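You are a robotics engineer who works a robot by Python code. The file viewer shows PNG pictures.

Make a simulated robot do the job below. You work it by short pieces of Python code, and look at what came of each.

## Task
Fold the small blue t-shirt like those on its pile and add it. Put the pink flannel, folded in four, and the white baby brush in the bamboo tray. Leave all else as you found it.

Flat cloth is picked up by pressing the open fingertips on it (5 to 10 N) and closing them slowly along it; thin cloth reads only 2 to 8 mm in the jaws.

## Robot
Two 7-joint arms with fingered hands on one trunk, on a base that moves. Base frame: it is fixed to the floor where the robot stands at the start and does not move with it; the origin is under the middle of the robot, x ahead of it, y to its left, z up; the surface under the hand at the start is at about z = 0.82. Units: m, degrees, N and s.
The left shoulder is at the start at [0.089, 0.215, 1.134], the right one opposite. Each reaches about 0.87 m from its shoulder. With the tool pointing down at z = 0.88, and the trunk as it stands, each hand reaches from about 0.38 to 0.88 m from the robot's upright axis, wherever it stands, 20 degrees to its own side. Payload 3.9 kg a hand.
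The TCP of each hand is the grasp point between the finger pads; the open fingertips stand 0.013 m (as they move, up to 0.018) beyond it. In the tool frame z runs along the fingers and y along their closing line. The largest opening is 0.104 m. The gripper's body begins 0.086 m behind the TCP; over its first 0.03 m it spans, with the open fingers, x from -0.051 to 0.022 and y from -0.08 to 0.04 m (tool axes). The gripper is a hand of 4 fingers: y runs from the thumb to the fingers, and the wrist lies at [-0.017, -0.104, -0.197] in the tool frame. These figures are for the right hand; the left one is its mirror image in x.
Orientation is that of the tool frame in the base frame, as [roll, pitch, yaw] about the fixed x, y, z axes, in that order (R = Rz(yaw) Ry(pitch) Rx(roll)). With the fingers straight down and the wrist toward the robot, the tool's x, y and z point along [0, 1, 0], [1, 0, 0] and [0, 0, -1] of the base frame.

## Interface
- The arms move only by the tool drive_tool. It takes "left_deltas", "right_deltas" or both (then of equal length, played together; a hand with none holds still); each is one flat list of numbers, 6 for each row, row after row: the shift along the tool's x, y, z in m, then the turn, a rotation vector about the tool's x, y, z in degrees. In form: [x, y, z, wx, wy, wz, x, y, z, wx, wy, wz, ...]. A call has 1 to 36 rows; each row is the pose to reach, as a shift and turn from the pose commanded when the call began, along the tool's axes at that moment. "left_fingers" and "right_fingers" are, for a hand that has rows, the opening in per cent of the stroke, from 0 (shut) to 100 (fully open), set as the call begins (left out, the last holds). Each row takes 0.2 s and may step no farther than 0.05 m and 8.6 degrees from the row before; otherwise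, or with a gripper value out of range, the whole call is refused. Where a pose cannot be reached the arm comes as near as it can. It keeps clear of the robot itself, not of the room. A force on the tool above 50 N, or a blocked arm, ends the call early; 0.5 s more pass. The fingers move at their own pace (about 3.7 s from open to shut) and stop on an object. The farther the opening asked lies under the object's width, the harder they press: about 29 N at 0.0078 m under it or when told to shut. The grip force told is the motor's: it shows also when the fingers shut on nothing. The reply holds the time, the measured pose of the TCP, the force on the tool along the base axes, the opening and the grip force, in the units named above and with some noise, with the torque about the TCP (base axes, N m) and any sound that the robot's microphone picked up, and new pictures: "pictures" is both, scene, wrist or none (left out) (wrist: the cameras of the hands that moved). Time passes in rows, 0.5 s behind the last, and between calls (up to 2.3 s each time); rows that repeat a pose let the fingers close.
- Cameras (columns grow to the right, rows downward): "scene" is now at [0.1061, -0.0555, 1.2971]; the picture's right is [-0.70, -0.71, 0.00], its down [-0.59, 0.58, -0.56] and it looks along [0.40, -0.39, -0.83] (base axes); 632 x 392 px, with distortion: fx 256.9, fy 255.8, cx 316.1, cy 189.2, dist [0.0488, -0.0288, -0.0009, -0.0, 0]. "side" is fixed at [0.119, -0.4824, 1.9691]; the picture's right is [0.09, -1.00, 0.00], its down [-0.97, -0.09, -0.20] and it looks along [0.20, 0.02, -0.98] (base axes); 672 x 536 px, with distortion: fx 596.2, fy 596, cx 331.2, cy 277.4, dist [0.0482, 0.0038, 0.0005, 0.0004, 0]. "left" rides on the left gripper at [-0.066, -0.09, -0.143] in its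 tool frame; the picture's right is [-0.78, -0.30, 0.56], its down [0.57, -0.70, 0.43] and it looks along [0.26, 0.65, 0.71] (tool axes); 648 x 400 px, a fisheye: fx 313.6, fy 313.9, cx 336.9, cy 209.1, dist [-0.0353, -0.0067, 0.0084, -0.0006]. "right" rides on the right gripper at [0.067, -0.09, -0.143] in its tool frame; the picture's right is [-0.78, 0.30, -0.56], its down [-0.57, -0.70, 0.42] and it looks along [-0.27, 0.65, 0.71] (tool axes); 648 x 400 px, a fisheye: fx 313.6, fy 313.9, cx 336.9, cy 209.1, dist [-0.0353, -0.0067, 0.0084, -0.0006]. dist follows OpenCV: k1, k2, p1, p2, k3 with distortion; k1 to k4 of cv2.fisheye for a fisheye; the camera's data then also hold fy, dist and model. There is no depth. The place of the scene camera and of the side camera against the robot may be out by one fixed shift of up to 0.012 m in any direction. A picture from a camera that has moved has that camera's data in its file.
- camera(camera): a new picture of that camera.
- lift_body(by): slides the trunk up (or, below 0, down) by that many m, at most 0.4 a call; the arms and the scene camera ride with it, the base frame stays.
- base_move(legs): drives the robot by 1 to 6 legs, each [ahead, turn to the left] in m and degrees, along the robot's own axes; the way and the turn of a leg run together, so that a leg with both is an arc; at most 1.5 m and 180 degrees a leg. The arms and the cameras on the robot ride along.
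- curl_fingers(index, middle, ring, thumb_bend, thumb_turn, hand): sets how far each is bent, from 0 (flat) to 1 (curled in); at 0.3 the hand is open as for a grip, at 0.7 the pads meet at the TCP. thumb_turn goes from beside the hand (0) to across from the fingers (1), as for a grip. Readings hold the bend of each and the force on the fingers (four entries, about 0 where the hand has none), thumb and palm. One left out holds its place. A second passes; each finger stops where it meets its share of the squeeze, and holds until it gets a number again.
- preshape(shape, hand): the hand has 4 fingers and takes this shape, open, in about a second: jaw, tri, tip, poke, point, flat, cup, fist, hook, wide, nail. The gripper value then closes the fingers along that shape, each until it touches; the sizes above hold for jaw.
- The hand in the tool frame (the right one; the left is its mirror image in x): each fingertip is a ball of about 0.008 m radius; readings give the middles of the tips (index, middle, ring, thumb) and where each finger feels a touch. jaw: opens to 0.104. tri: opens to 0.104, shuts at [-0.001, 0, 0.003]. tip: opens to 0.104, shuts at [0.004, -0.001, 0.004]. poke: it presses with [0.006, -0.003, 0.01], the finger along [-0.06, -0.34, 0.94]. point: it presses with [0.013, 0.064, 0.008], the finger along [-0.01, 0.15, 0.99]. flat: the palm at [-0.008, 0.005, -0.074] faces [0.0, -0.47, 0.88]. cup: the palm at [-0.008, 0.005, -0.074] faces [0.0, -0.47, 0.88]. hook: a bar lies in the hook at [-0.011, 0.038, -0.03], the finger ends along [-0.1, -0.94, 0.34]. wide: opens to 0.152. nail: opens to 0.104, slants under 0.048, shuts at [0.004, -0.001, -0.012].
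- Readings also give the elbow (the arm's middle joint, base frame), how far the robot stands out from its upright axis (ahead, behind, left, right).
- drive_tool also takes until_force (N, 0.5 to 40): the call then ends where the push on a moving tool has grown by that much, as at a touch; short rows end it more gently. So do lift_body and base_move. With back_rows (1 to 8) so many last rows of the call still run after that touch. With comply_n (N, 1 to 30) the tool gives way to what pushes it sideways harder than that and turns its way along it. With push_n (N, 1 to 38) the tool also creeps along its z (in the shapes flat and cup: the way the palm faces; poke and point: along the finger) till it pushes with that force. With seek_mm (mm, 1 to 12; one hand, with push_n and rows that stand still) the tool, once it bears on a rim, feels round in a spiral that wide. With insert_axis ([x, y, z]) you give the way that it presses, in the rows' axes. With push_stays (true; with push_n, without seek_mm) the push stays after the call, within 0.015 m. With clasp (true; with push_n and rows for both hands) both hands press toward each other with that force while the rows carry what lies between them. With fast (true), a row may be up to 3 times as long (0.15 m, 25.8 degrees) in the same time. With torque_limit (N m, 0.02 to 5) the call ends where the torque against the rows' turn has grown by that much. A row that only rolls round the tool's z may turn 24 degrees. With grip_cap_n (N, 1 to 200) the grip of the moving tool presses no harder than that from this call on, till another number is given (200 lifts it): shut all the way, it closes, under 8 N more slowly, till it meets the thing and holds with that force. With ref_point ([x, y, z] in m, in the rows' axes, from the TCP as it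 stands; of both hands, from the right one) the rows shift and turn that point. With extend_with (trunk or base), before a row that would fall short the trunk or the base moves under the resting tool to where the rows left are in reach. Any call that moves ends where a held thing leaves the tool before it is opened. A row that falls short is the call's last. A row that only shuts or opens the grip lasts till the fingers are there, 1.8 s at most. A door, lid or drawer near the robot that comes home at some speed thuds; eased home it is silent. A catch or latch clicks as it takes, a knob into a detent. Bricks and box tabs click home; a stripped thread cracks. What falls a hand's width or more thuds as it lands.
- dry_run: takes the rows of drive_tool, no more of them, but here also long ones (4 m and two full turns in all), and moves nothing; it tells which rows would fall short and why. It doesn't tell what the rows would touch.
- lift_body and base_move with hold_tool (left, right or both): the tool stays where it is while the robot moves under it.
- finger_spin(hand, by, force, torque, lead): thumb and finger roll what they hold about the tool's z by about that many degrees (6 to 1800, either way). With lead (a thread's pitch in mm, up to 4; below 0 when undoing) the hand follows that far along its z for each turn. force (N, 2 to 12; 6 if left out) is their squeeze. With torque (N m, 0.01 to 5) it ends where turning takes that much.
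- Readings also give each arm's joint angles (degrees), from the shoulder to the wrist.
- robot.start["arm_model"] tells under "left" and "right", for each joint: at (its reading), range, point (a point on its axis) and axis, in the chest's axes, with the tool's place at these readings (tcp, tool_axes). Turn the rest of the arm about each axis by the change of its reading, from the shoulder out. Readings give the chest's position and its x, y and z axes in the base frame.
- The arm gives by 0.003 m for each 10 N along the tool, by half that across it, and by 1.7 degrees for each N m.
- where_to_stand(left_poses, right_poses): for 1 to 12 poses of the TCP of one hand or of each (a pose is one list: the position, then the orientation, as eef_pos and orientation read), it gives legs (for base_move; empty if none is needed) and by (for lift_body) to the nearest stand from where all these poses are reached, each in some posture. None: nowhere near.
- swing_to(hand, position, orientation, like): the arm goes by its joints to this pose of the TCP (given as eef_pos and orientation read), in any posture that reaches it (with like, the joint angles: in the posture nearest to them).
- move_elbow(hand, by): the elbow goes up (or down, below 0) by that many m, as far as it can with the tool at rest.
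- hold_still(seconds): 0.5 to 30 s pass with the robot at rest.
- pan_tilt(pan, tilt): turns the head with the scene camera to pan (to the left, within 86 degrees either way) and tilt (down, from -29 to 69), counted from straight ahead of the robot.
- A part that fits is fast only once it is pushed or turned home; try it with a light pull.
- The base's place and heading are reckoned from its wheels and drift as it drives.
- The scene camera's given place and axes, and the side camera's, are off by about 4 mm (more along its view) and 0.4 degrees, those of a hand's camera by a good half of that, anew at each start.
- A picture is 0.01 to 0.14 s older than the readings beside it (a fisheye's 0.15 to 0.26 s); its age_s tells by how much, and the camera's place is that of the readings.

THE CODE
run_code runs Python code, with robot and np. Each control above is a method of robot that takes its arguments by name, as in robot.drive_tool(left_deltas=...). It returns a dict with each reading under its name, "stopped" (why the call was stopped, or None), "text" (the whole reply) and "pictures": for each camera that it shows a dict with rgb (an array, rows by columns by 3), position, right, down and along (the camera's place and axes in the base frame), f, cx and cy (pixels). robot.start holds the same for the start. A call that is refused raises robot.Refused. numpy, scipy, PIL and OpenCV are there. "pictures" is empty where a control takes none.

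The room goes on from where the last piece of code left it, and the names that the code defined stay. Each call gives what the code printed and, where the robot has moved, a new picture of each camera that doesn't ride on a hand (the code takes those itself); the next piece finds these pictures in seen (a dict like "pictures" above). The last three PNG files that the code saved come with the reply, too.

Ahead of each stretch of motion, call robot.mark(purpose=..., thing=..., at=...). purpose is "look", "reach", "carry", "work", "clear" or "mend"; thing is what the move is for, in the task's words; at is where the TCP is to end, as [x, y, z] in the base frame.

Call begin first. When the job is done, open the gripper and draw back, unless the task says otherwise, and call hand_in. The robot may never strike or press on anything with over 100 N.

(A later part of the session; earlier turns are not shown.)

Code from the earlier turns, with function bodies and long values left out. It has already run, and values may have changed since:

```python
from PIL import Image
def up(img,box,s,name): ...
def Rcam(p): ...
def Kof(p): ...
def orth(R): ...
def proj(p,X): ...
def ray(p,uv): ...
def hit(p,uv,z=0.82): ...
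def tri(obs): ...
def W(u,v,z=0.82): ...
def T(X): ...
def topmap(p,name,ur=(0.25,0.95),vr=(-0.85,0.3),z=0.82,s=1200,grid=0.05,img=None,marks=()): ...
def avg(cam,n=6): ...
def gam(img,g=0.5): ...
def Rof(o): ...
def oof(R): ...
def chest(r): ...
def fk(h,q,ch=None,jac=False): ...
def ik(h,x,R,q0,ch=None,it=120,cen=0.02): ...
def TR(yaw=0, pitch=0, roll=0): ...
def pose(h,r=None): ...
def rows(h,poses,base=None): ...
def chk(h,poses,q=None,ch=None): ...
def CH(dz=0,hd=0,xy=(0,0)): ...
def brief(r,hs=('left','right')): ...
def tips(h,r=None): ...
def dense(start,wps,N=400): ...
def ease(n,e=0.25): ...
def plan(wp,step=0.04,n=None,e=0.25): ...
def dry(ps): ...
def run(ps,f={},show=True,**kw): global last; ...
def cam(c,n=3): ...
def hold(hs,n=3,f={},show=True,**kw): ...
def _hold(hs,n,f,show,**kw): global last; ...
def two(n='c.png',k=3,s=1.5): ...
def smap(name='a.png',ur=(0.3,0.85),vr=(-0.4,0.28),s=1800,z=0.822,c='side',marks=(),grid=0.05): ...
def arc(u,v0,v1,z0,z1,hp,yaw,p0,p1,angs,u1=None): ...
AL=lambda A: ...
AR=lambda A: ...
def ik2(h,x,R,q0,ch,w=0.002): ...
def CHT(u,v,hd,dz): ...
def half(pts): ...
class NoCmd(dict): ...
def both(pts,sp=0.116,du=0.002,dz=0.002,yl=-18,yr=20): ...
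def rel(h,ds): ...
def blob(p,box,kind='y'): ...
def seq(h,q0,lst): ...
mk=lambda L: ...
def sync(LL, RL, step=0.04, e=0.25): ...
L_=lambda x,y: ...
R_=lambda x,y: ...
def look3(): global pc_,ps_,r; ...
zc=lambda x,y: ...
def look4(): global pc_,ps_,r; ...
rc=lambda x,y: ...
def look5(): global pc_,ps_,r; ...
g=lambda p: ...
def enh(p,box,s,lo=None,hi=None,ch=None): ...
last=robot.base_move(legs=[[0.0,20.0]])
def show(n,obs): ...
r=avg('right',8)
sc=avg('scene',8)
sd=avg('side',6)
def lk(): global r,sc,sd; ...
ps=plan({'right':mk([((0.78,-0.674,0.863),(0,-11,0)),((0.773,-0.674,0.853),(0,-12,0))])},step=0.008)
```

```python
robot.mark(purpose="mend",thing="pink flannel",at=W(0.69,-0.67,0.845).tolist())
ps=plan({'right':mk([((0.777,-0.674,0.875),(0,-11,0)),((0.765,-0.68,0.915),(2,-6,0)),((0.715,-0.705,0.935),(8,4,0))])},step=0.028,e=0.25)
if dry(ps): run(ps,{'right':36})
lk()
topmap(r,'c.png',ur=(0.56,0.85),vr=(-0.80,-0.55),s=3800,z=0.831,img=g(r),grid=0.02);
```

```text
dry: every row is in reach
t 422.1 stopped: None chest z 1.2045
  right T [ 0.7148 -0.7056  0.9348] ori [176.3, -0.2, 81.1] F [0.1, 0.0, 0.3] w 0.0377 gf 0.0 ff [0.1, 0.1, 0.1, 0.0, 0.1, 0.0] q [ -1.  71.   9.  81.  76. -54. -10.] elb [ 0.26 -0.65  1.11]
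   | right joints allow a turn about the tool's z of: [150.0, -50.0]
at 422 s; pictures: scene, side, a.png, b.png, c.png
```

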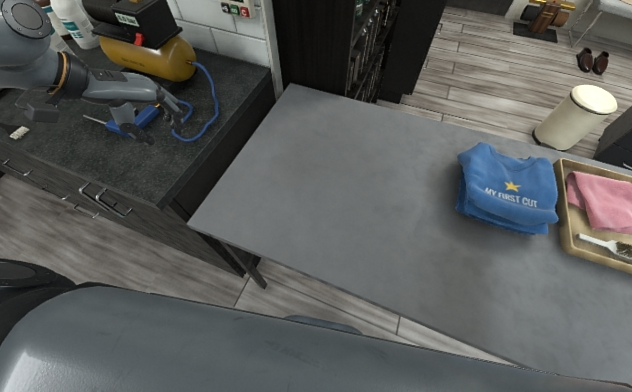

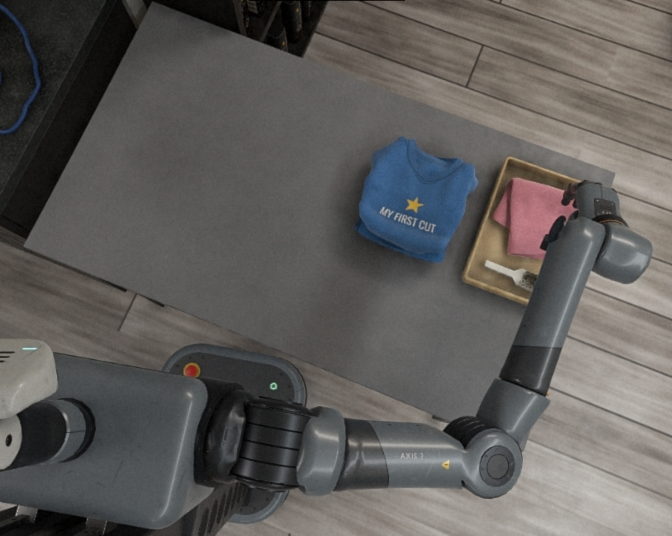

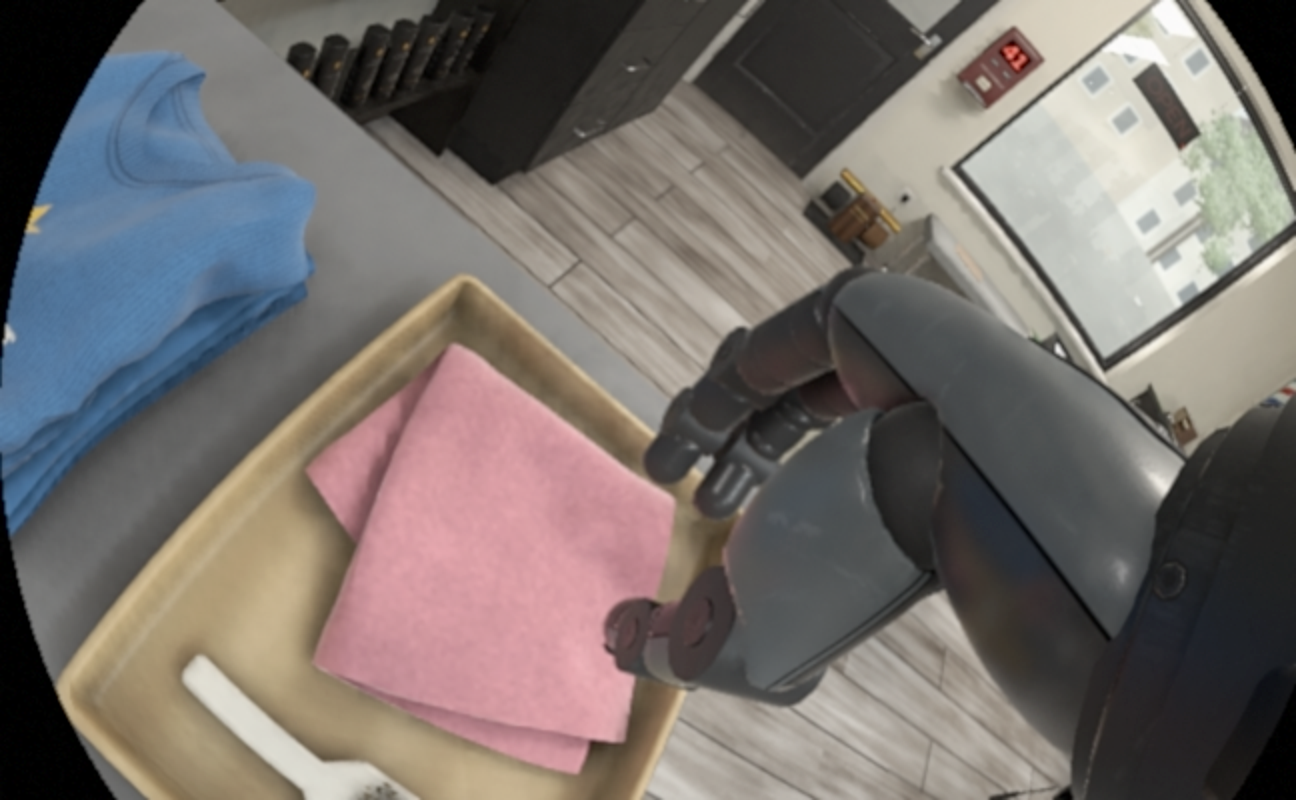

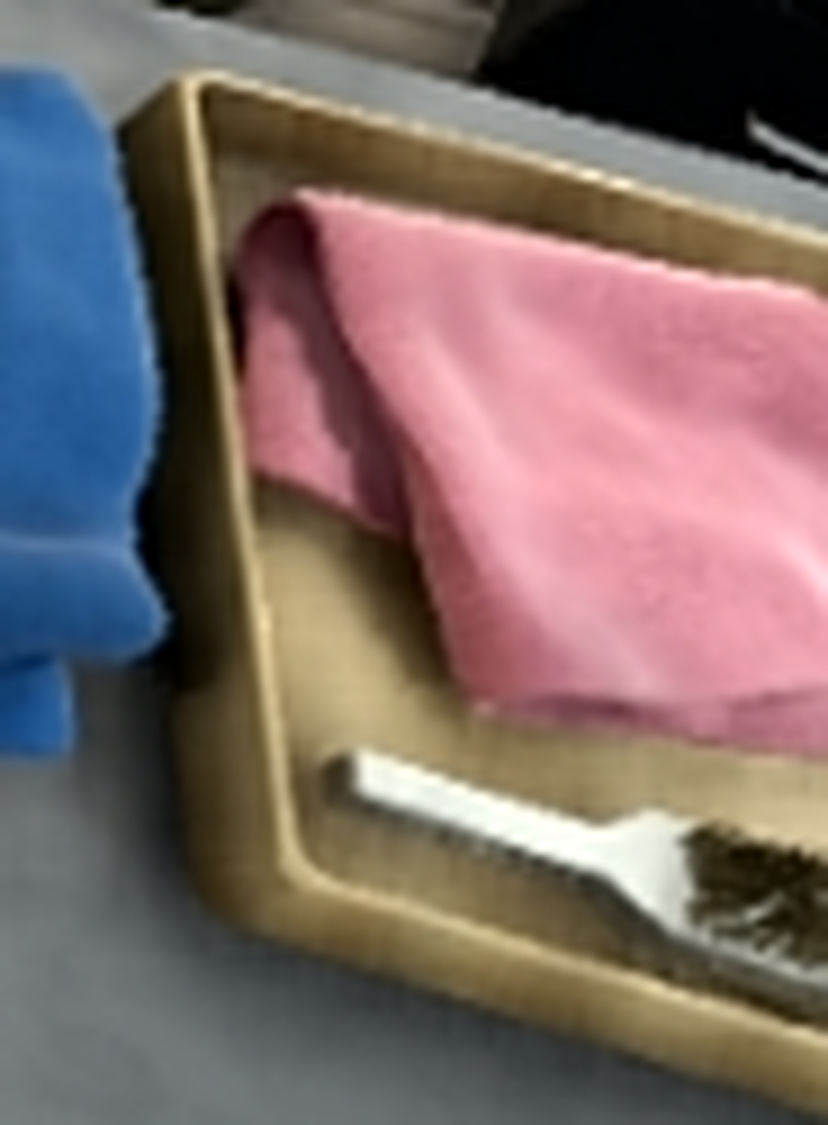

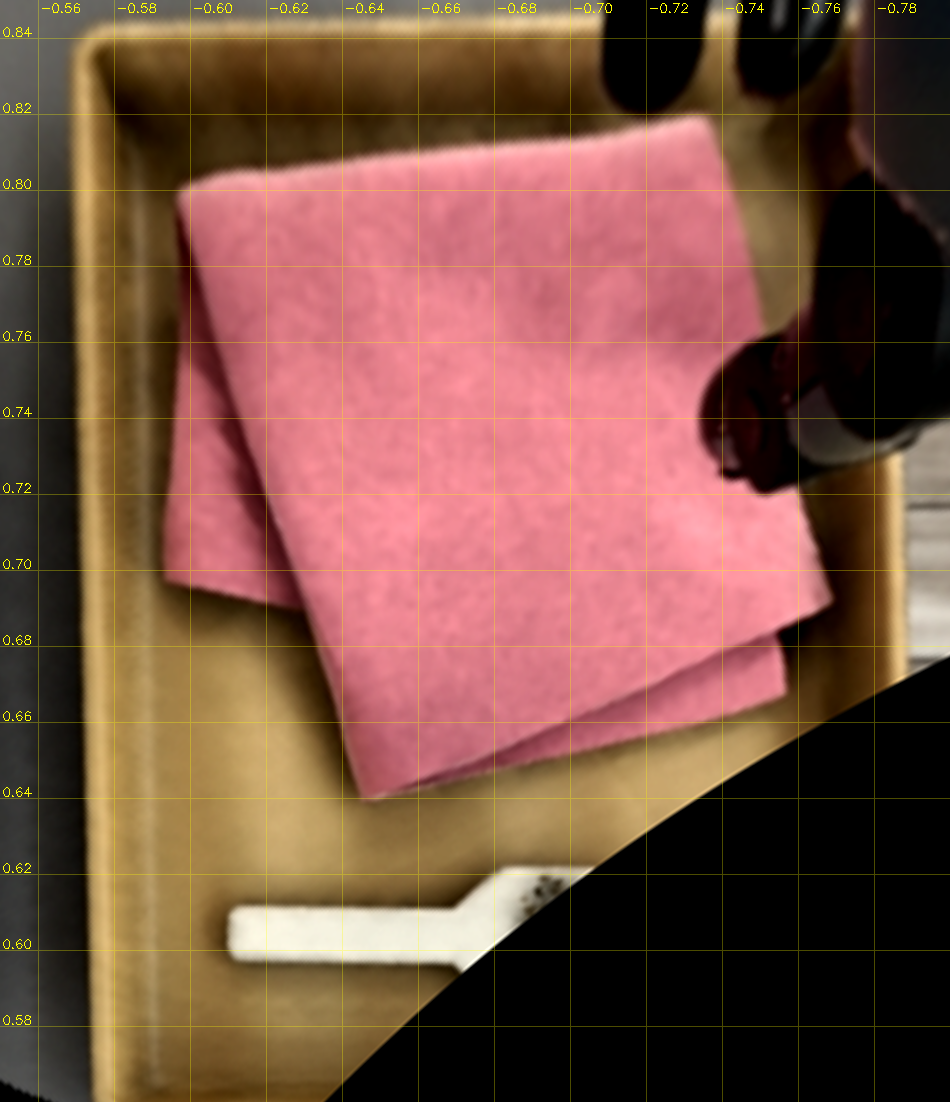

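```python
ch=chest(last)
q=seq('right',np.array(last['right_joint angles']),[((0.70,-0.68,0.92),(-30,5,0)),((0.668,-0.652,0.875),(-72,6,0)),((0.6665,-0.650,0.84),(-72.5,6,0)),((0.68,-0.648,0.875),(-76,4,0)),((0.735,-0.628,0.89),(-92,2,0)),((0.722,-0.625,0.85),(-95,0,0))])
ps=plan({'right':mk([((0.69,-0.675,0.915),(-35,5,0)),((0.668,-0.652,0.872),(-72.5,6,0))])},step=0.04)
print(len(ps['right']));dry(ps)
```

```text
right (0.7, -0.68, 0.92) (-30, 5, 0) [ -3.  56.   9.  96.  28. -67.  45.] err 0.0000 0.0 elb [ 0.24 -0.62  1.05]
right (0.668, -0.652, 0.875) (-72, 6, 0) [  5.  44.  -1.  93.   1. -94.  84.] err 0.0000 0.0 elb [ 0.27 -0.57  1.  ]
right (0.6665, -0.65, 0.84) (-72.5, 6, 0) [  5.  42.  -3.  90.  -0. -90.  87.] err 0.0000 0.0 elb [ 0.27 -0.56  0.99]
right (0.68, -0.648, 0.875) (-76, 4, 0) [ 10.  43.  -2.  88.   2. -96.  86.] err 0.0000 0.0 elb [ 0.29 -0.56  1.  ]
right (0.735, -0.628, 0.89) (-92, 2, 0) [  30.   39.   -7.   66.    1. -103.   96.] err 0.0000 0.0 elb [ 0.38 -0.51  1.03]
right (0.722, -0.625, 0.85) (-95, 0, 0) [  28.   37.   -6.   65.    1. -101.  100.] err 0.0000 0.0 elb [ 0.37 -0.51  1.02]
15
dry: every row is in reach
at 422 s; pictures: scene, side
```

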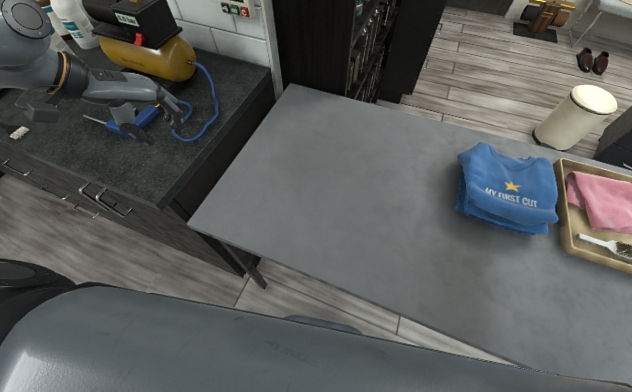

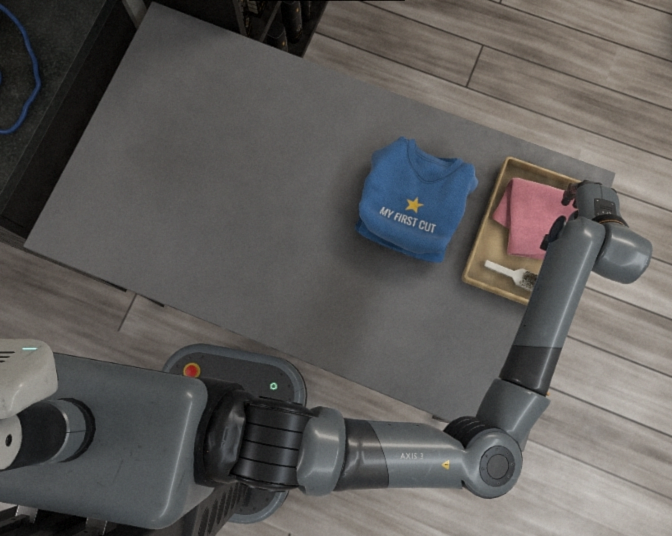

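```python
robot.mark(purpose="mend",thing="pink flannel",at=W(0.6665,-0.65,0.84).tolist())
run(ps,{'right':31})
def lk2(z=0.831,ur=(0.58,0.84),vr=(-0.79,-0.55),s=4400):
    global r,sc,sd
    r=avg('right',8);Image.fromarray(gam(r['rgb'],0.8)).resize((1296,800),Image.BICUBIC).save('a.png')
    sc=avg('scene',8);enh(sc,(450,90,632,290),6).save('b.png')
    topmap(r,'c.png',ur=ur,vr=vr,s=s,z=z,img=g(r),grid=0.02,marks=tips('right'));print(tips('right').round(4))
lk2()
```

```text
t 425.5 stopped: None chest z 1.2043
  right T [ 0.6681 -0.6513  0.8713] ori [173.8, -0.5, 0.7] F [0.3, -0.5, 0.1] w 0.0317 gf 0.0 ff [0.0, 0.0, 0.0, 0.0, 0.0, 0.0] q [  4.  52.  -7.  94.   9. -93.  92.] elb [ 0.27 -0.59  1.03]
   | right joints allow a turn about the tool's z of: [100.0, -190.0]
[[ 0.6836 -0.6709  0.8698]
 [ 0.665  -0.6773  0.8695]
 [ 0.6446 -0.6837  0.8745]
 [ 0.6615 -0.6283  0.8655]]
at 425 s; pictures: scene, side, a.png, b.png, c.png
```

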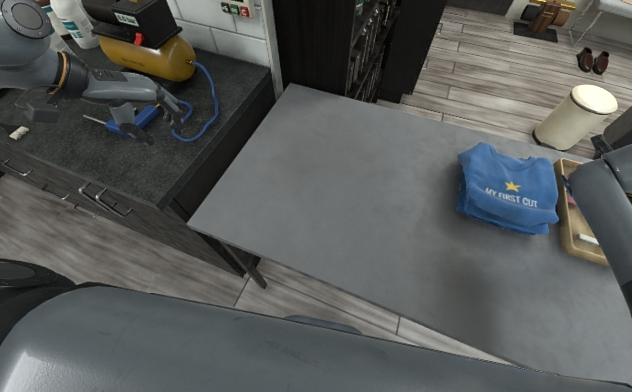

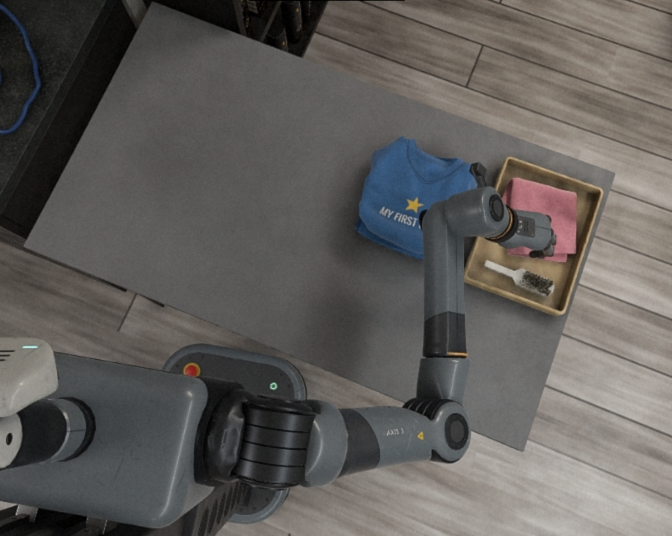

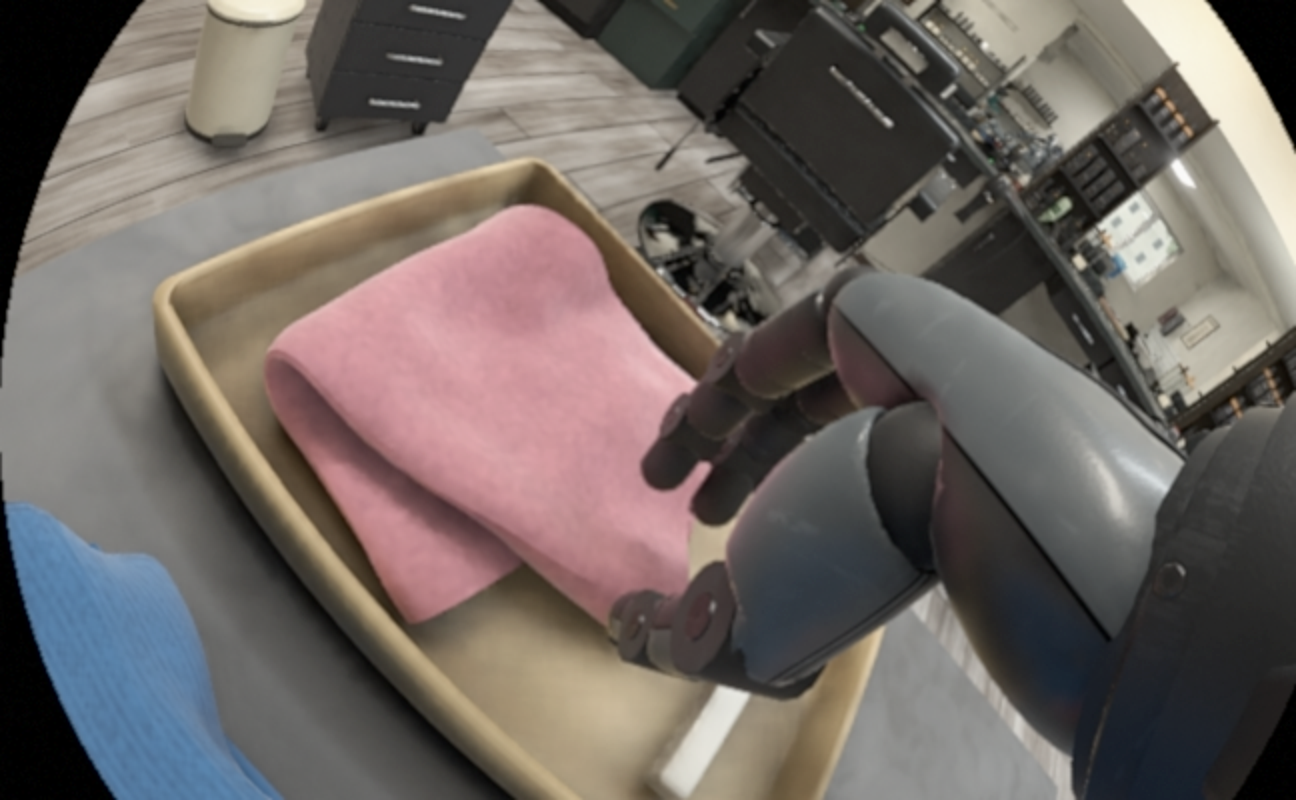

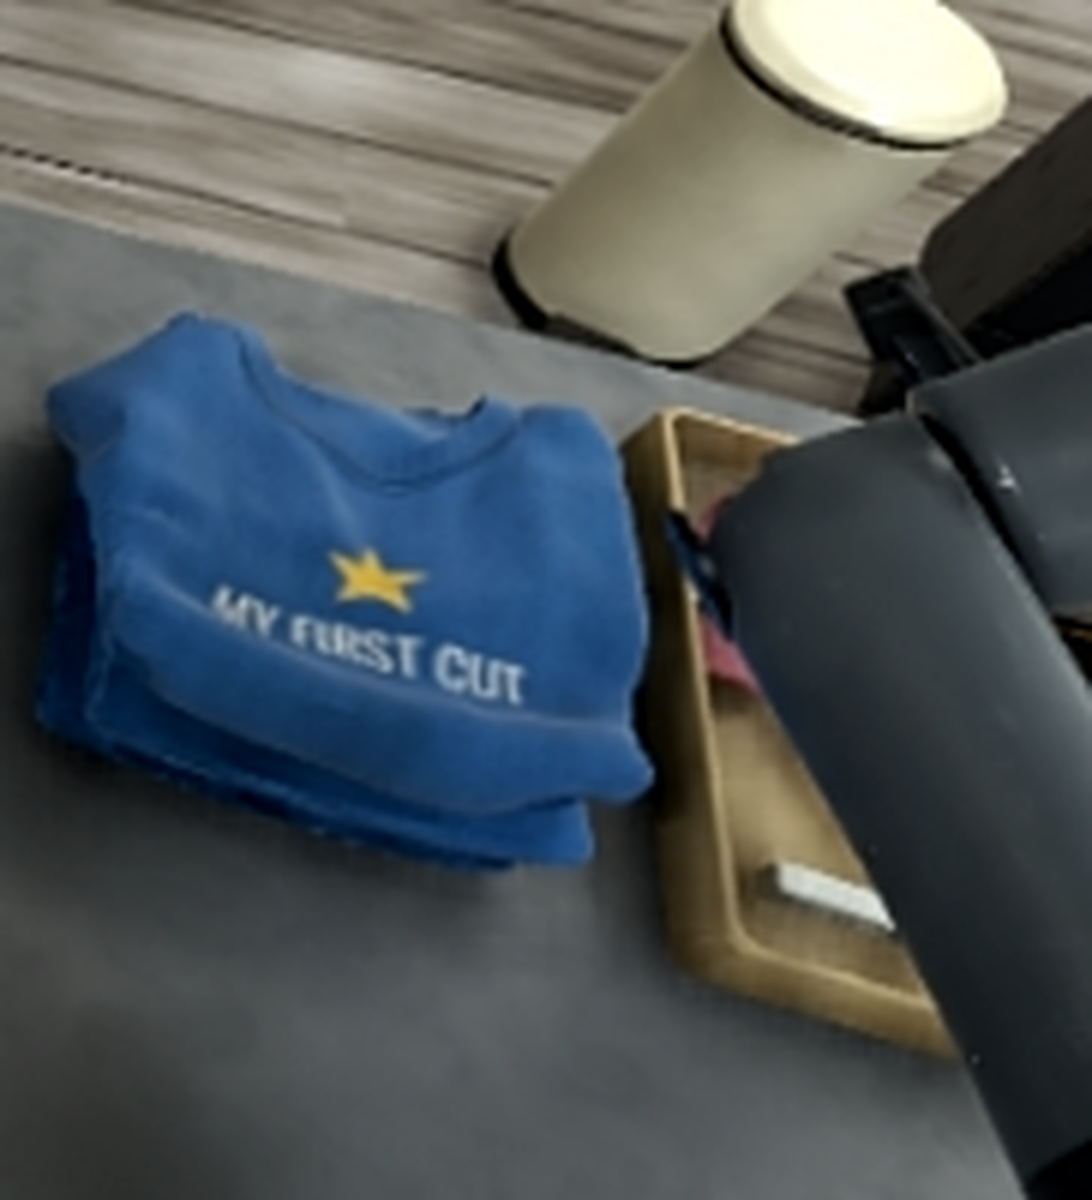

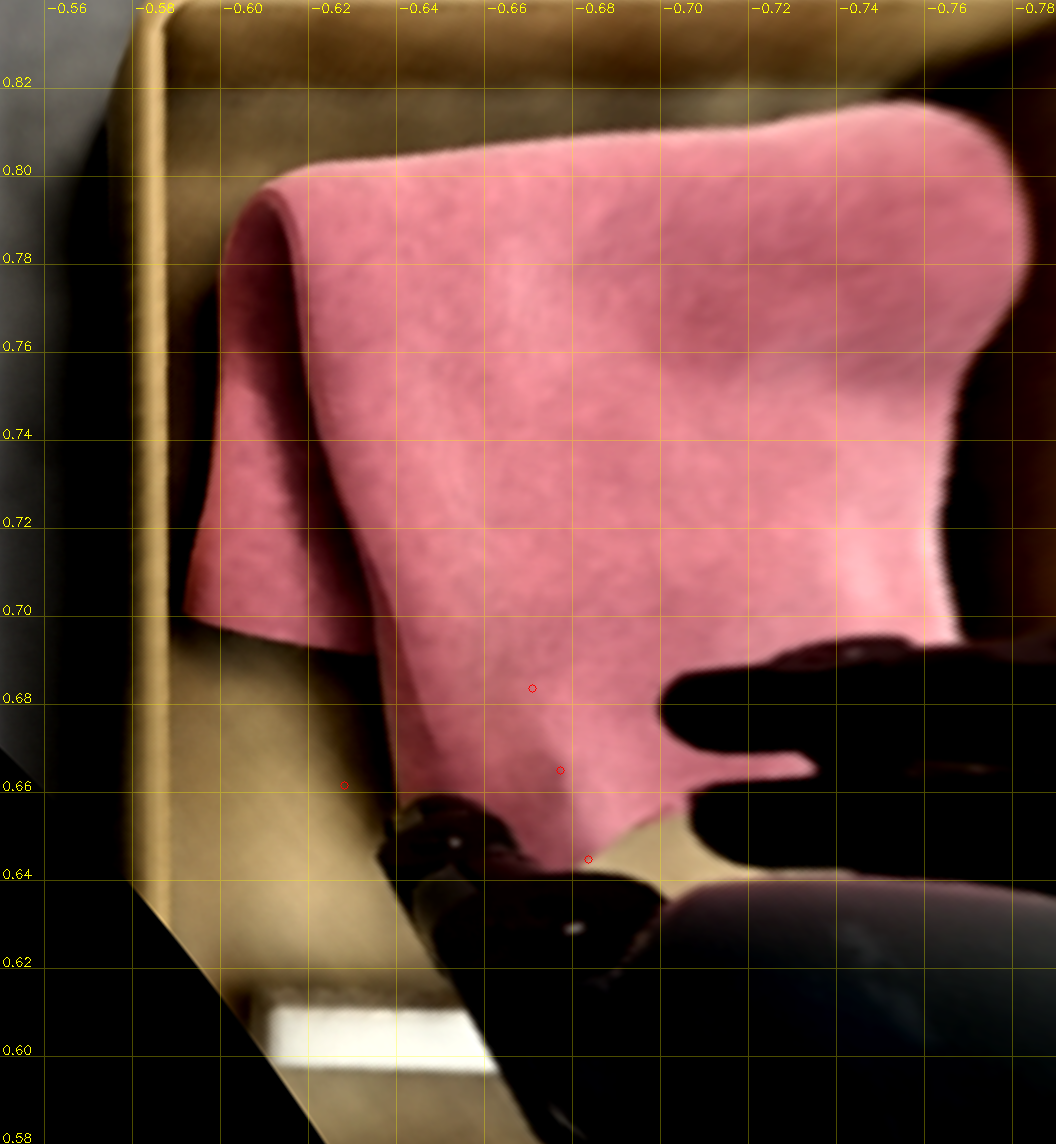

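```python
ps=plan({'right':mk([((0.665,-0.6515,0.855),(-72.5,6,0)),((0.6645,-0.6515,0.843),(-72.5,6,0))])},step=0.01)
run(ps)
hold(['right'],5,push_n=6)
print(tips('right').round(4))
run({'right':rel('right',[(0.0003*k,-0.001*k,0) for k in range(1,8)]+[(0.0021,-0.007,0)]*4)},{'right':0},push_n=6)
lk2()
```

```text
t 426.6 stopped: None chest z 1.2043
  right T [ 0.6648 -0.6516  0.8438] ori [174.2, 0.1, 0.8] F [0.2, -0.4, 0.9] w 0.0317 gf 0.0 ff [0.0, 0.0, 0.1, 0.1, 0.0, 0.0] q [  4.  50.  -9.  92.   7. -90.  93.] elb [ 0.27 -0.59  1.02]
   | right joints allow a turn about the tool's z of: [100.0, -180.0]
t 428.1 stopped: None chest z 1.204
  right T [ 0.6645 -0.6514  0.8408] ori [174.0, -0.1, 0.8] F [0.2, -0.2, 4.9] w 0.0322 gf 0.0 ff [0.0, 0.1, 0.0, 0.0, 0.1, 0.1] q [  4.  50.  -9.  91.   7. -90.  93.] elb [ 0.27 -0.59  1.02]
   | left_mean force: [0.42, -0.07, 0.05]
   | right_mean force: [0.53, -0.53, 3.0]
   | right joints allow a turn about the tool's z of: [100.0, -180.0]
[[ 0.68   -0.6711  0.8392]
 [ 0.6619 -0.6773  0.8393]
 [ 0.6411 -0.6839  0.8442]
 [ 0.6574 -0.6278  0.8353]]
t 430.6 stopped: None chest z 1.204
  right T [ 0.6671 -0.6587  0.8424] ori [174.1, 0.0, 0.7] F [-0.2, -0.1, 6.4] w 0.0 gf 28.8 ff [0.1, 0.0, 0.0, 0.0, 0.1, 0.0] q [  4.  50.  -8.  90.   7. -89.  92.] elb [ 0.27 -0.59  1.02]
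   | left_mean force: [0.41, -0.07, 0.04]
   | right_mean force: [-0.1, -0.75, 6.39]
   | right joints allow a turn about the tool's z of: [90.0, -170.0]
[[ 0.6748 -0.6599  0.8381]
 [ 0.6584 -0.6668  0.8382]
 [ 0.6393 -0.6688  0.8414]
 [ 0.6626 -0.6472  0.8382]]
at 432 s; pictures: scene, side, a.png, b.png, c.png
```

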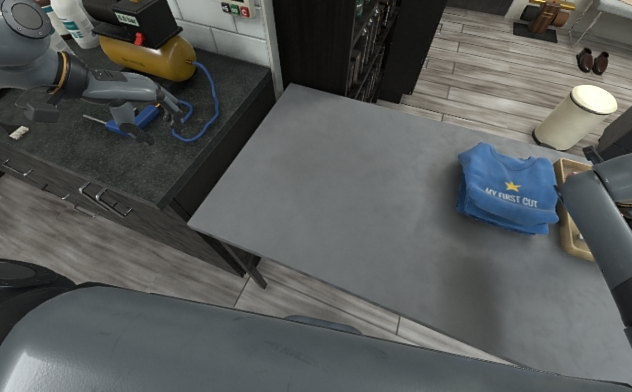

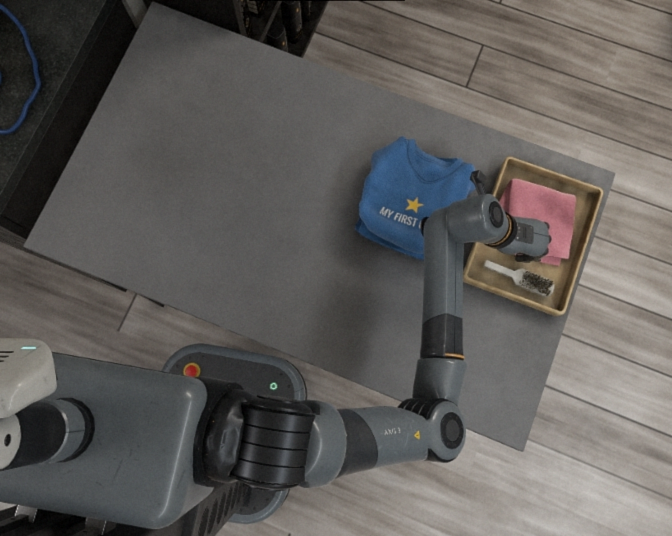

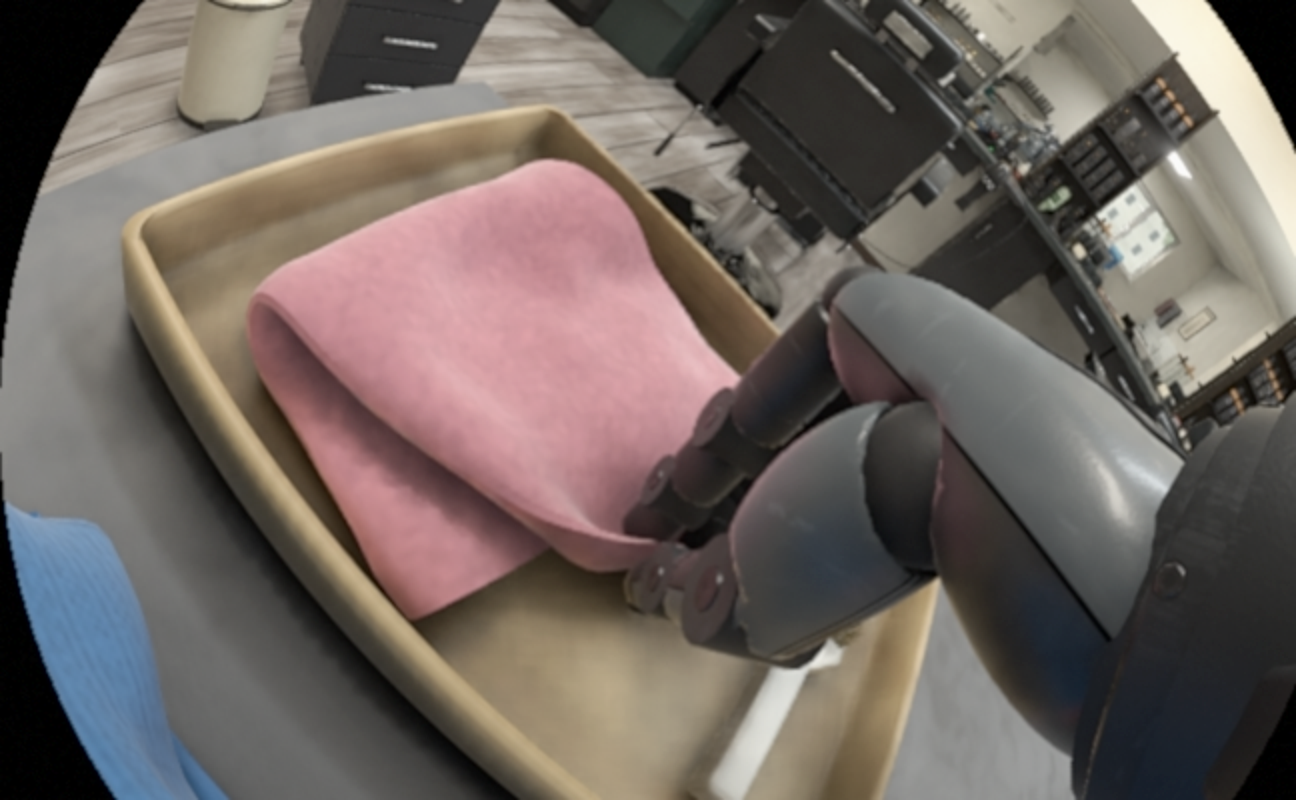

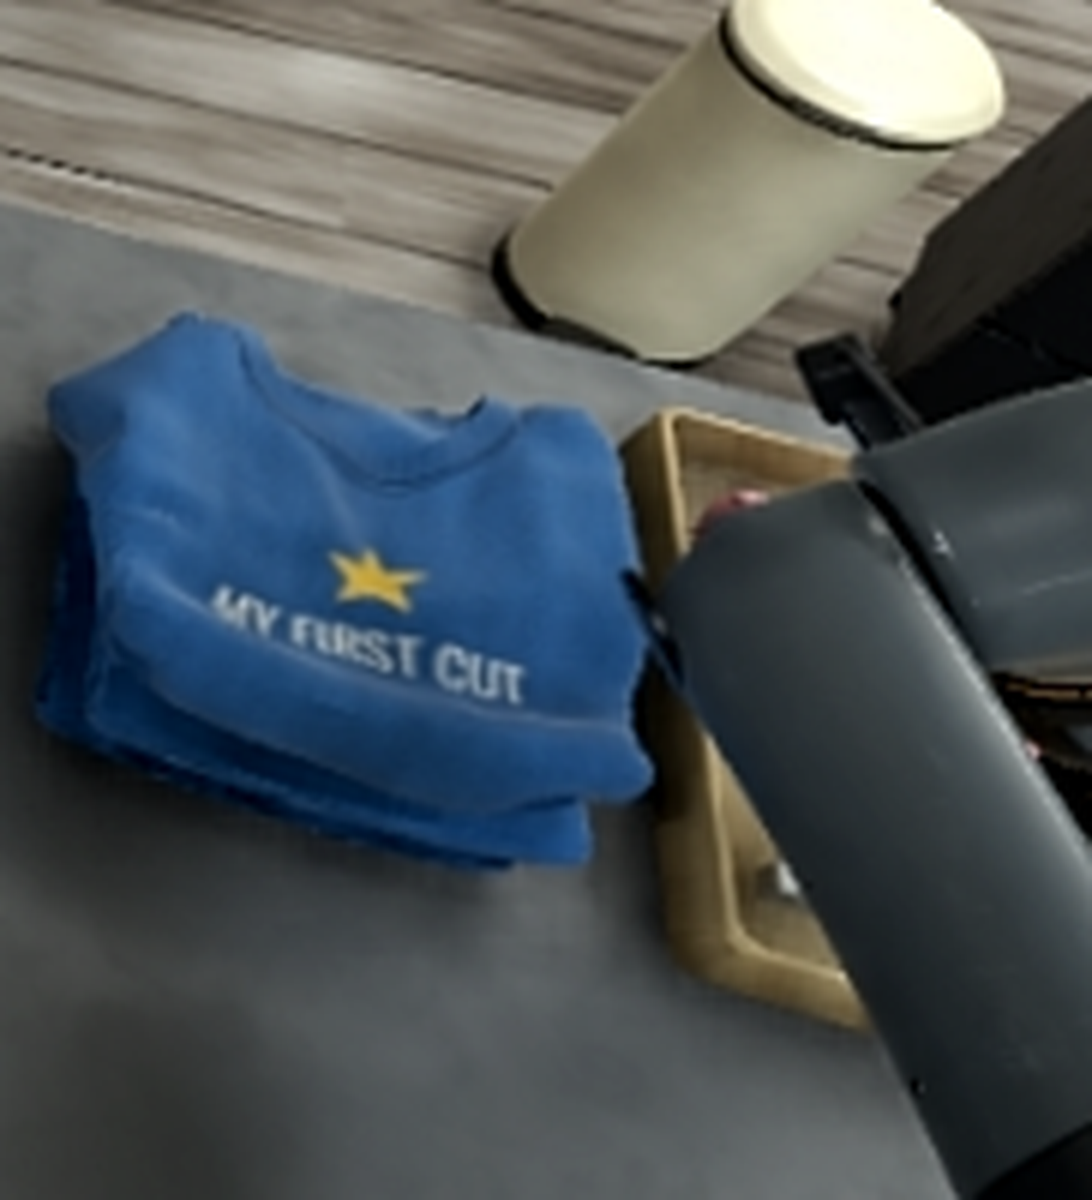

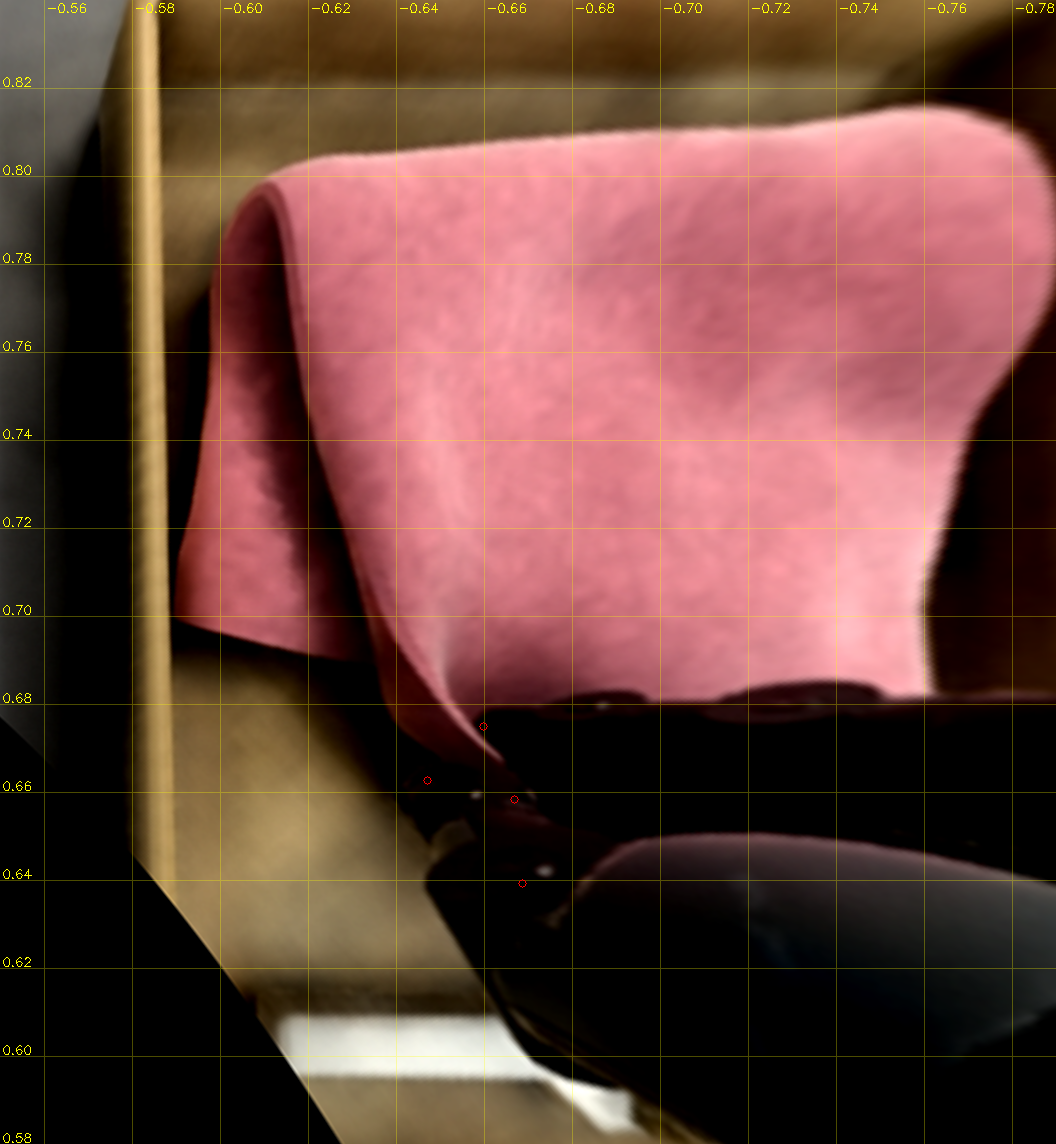

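```python
robot.mark(purpose="work",thing="pink flannel",at=W(0.72,-0.622,0.85).tolist())
ps=plan({'right':mk([((0.671,-0.657,0.868),(-73,6,0)),((0.695,-0.643,0.893),(-80,4,0)),((0.727,-0.626,0.895),(-90,2,0))])},step=0.016)
if dry(ps): run(ps)
lk2()
sd=avg('side',6);topmap(sd,'b.png',ur=(0.56,0.86),vr=(-0.80,-0.54),s=3600,z=0.833,img=gam(sd['rgb'],0.8),grid=0.02);
```

```text
dry: every row is in reach
t 434.1 stopped: None chest z 1.2041
  right T [ 0.7264 -0.6261  0.8907] ori [177.9, 0.1, -16.2] F [-0.5, -0.1, 0.2] w 0.0 gf 28.2 ff [0.0, 0.1, 0.1, 0.1, 0.0, 0.1] q [  27.   45.  -12.   72.    8. -103.   98.] elb [ 0.36 -0.54  1.04]
   | right joints allow a turn about the tool's z of: [50.0, -160.0]
[[ 0.7333 -0.6275  0.8861]
 [ 0.7157 -0.631   0.8862]
 [ 0.6969 -0.6276  0.8897]
 [ 0.7227 -0.6145  0.8894]]
at 434 s; pictures: scene, side, a.png, c.png, b.png
```

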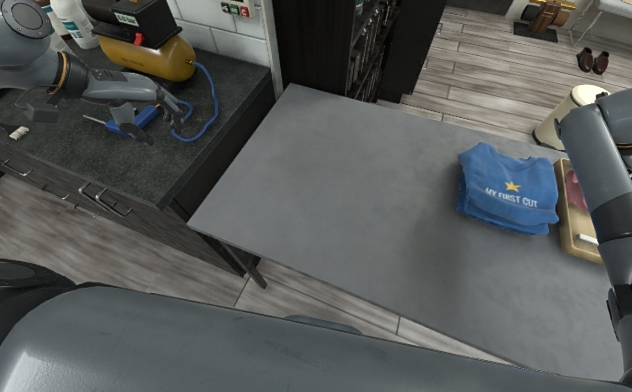

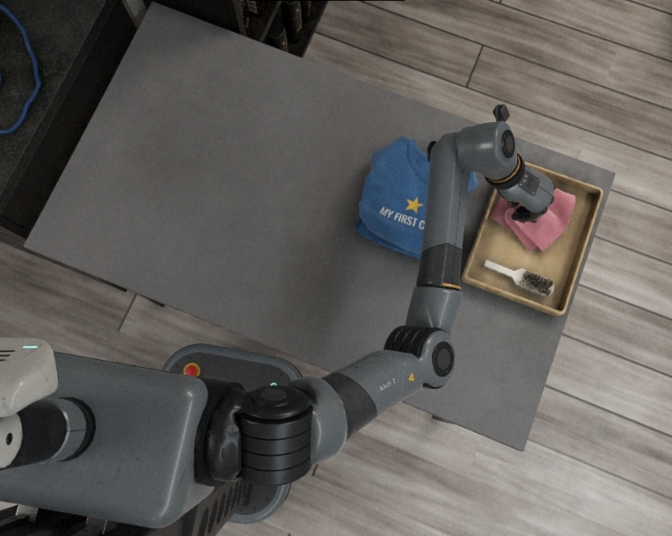

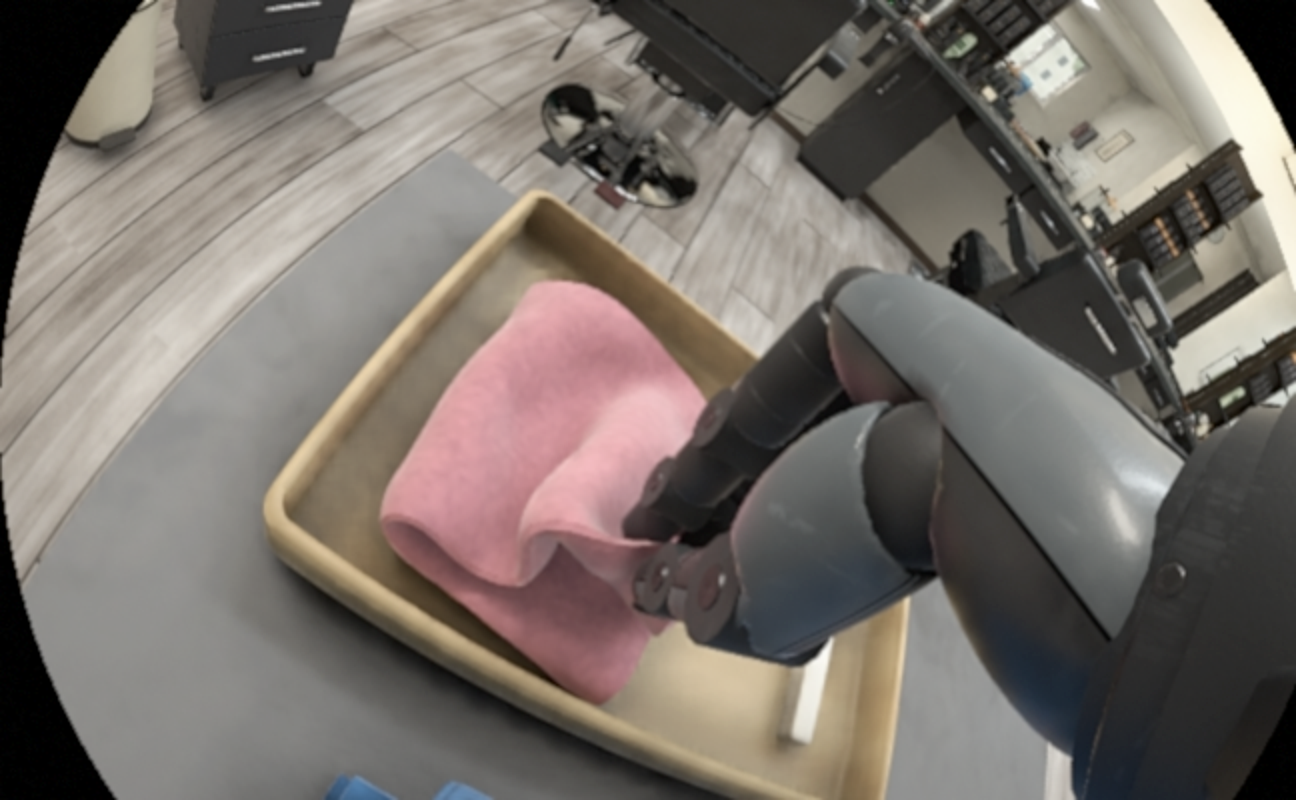

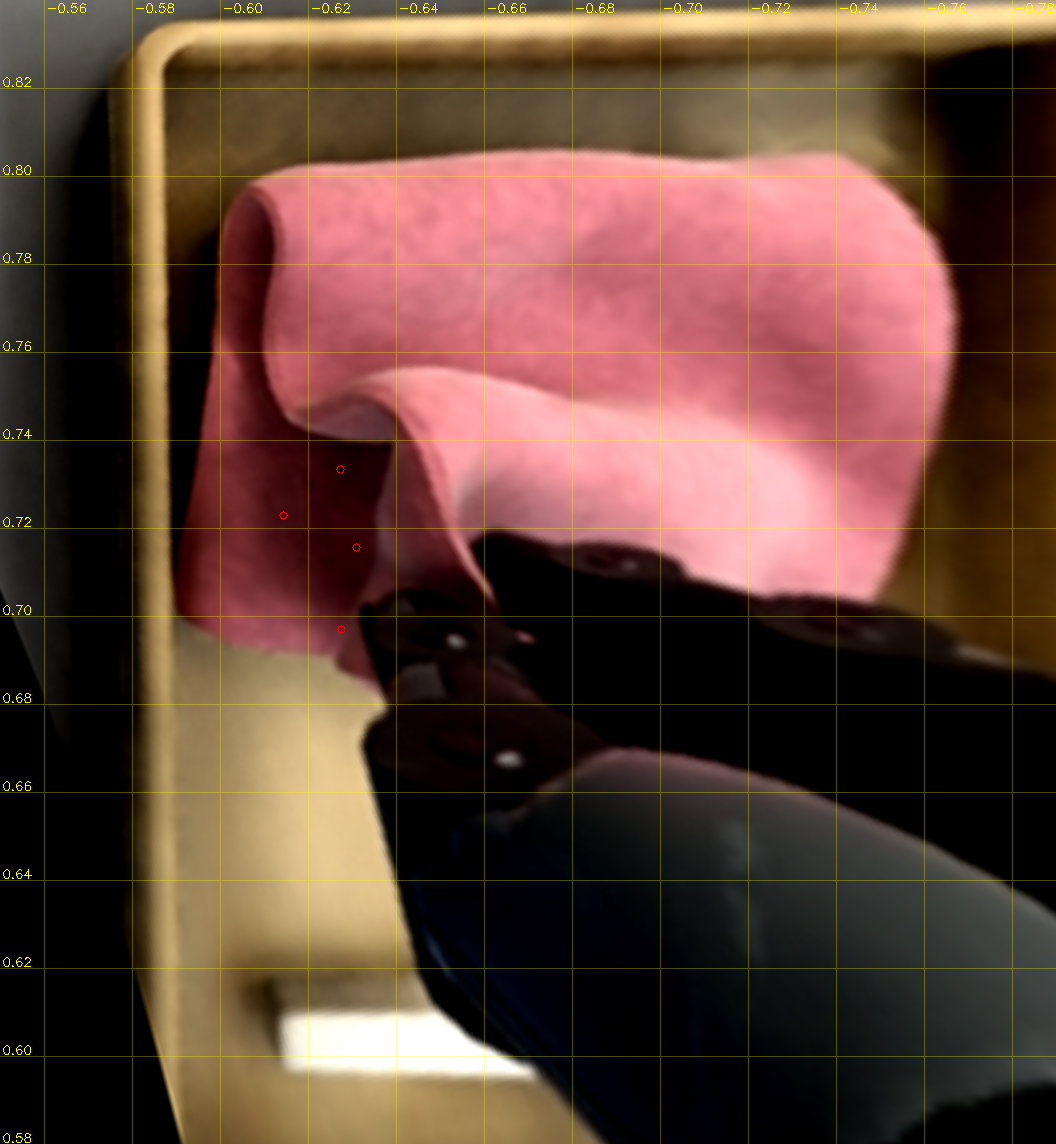

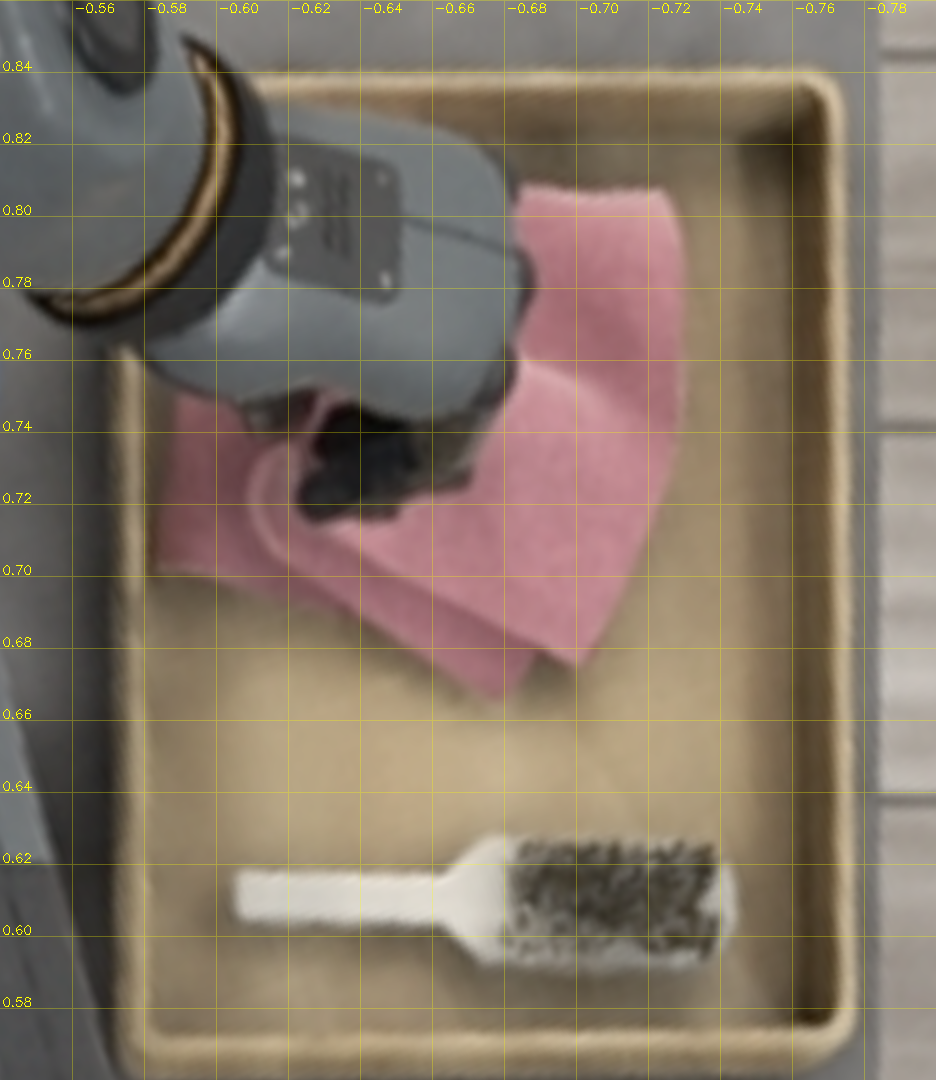

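```python
ch=chest(last)
path=[((0.733,-0.621,0.94),(-88,2,0)),((0.772,-0.618,0.96),(-85,2,0)),((0.808,-0.617,0.956),(-82,2,0)),((0.826,-0.617,0.94),(-80,2,0))]
q=seq('right',np.array(last['right_joint angles']),path)
ps=plan({'right':mk(path)},step=0.018);print(len(ps['right']));dry(ps)
for ro in (-10,10):
    print(ro,T(W(0.826,-0.617,0.94)+TR(-80,2,ro)@np.array([-0.017,-0.104,-0.197])).round(3))
```

```text
right (0.733, -0.621, 0.94) (-88, 2, 0) [  30.   47.  -11.   75.    9. -108.   95.] err 0.0000 0.0 elb [ 0.37 -0.54  1.05]
right (0.772, -0.618, 0.96) (-85, 2, 0) [  39.   47.  -15.   65.   10. -103.   91.] err 0.0000 0.0 elb [ 0.41 -0.52  1.08]
right (0.808, -0.617, 0.956) (-82, 2, 0) [ 47.  45. -19.  52.  11. -96.  88.] err 0.0000 0.0 elb [ 0.43 -0.5   1.1 ]
right (0.826, -0.617, 0.94) (-80, 2, 0) [ 51.  43. -23.  42.  11. -89.  87.] err 0.0000 0.0 elb [ 0.44 -0.48  1.11]
11
dry: every row is in reach
-10 [ 0.824 -0.505  1.133]
10 [ 0.757 -0.517  1.127]
at 434 s; pictures: scene, side
```

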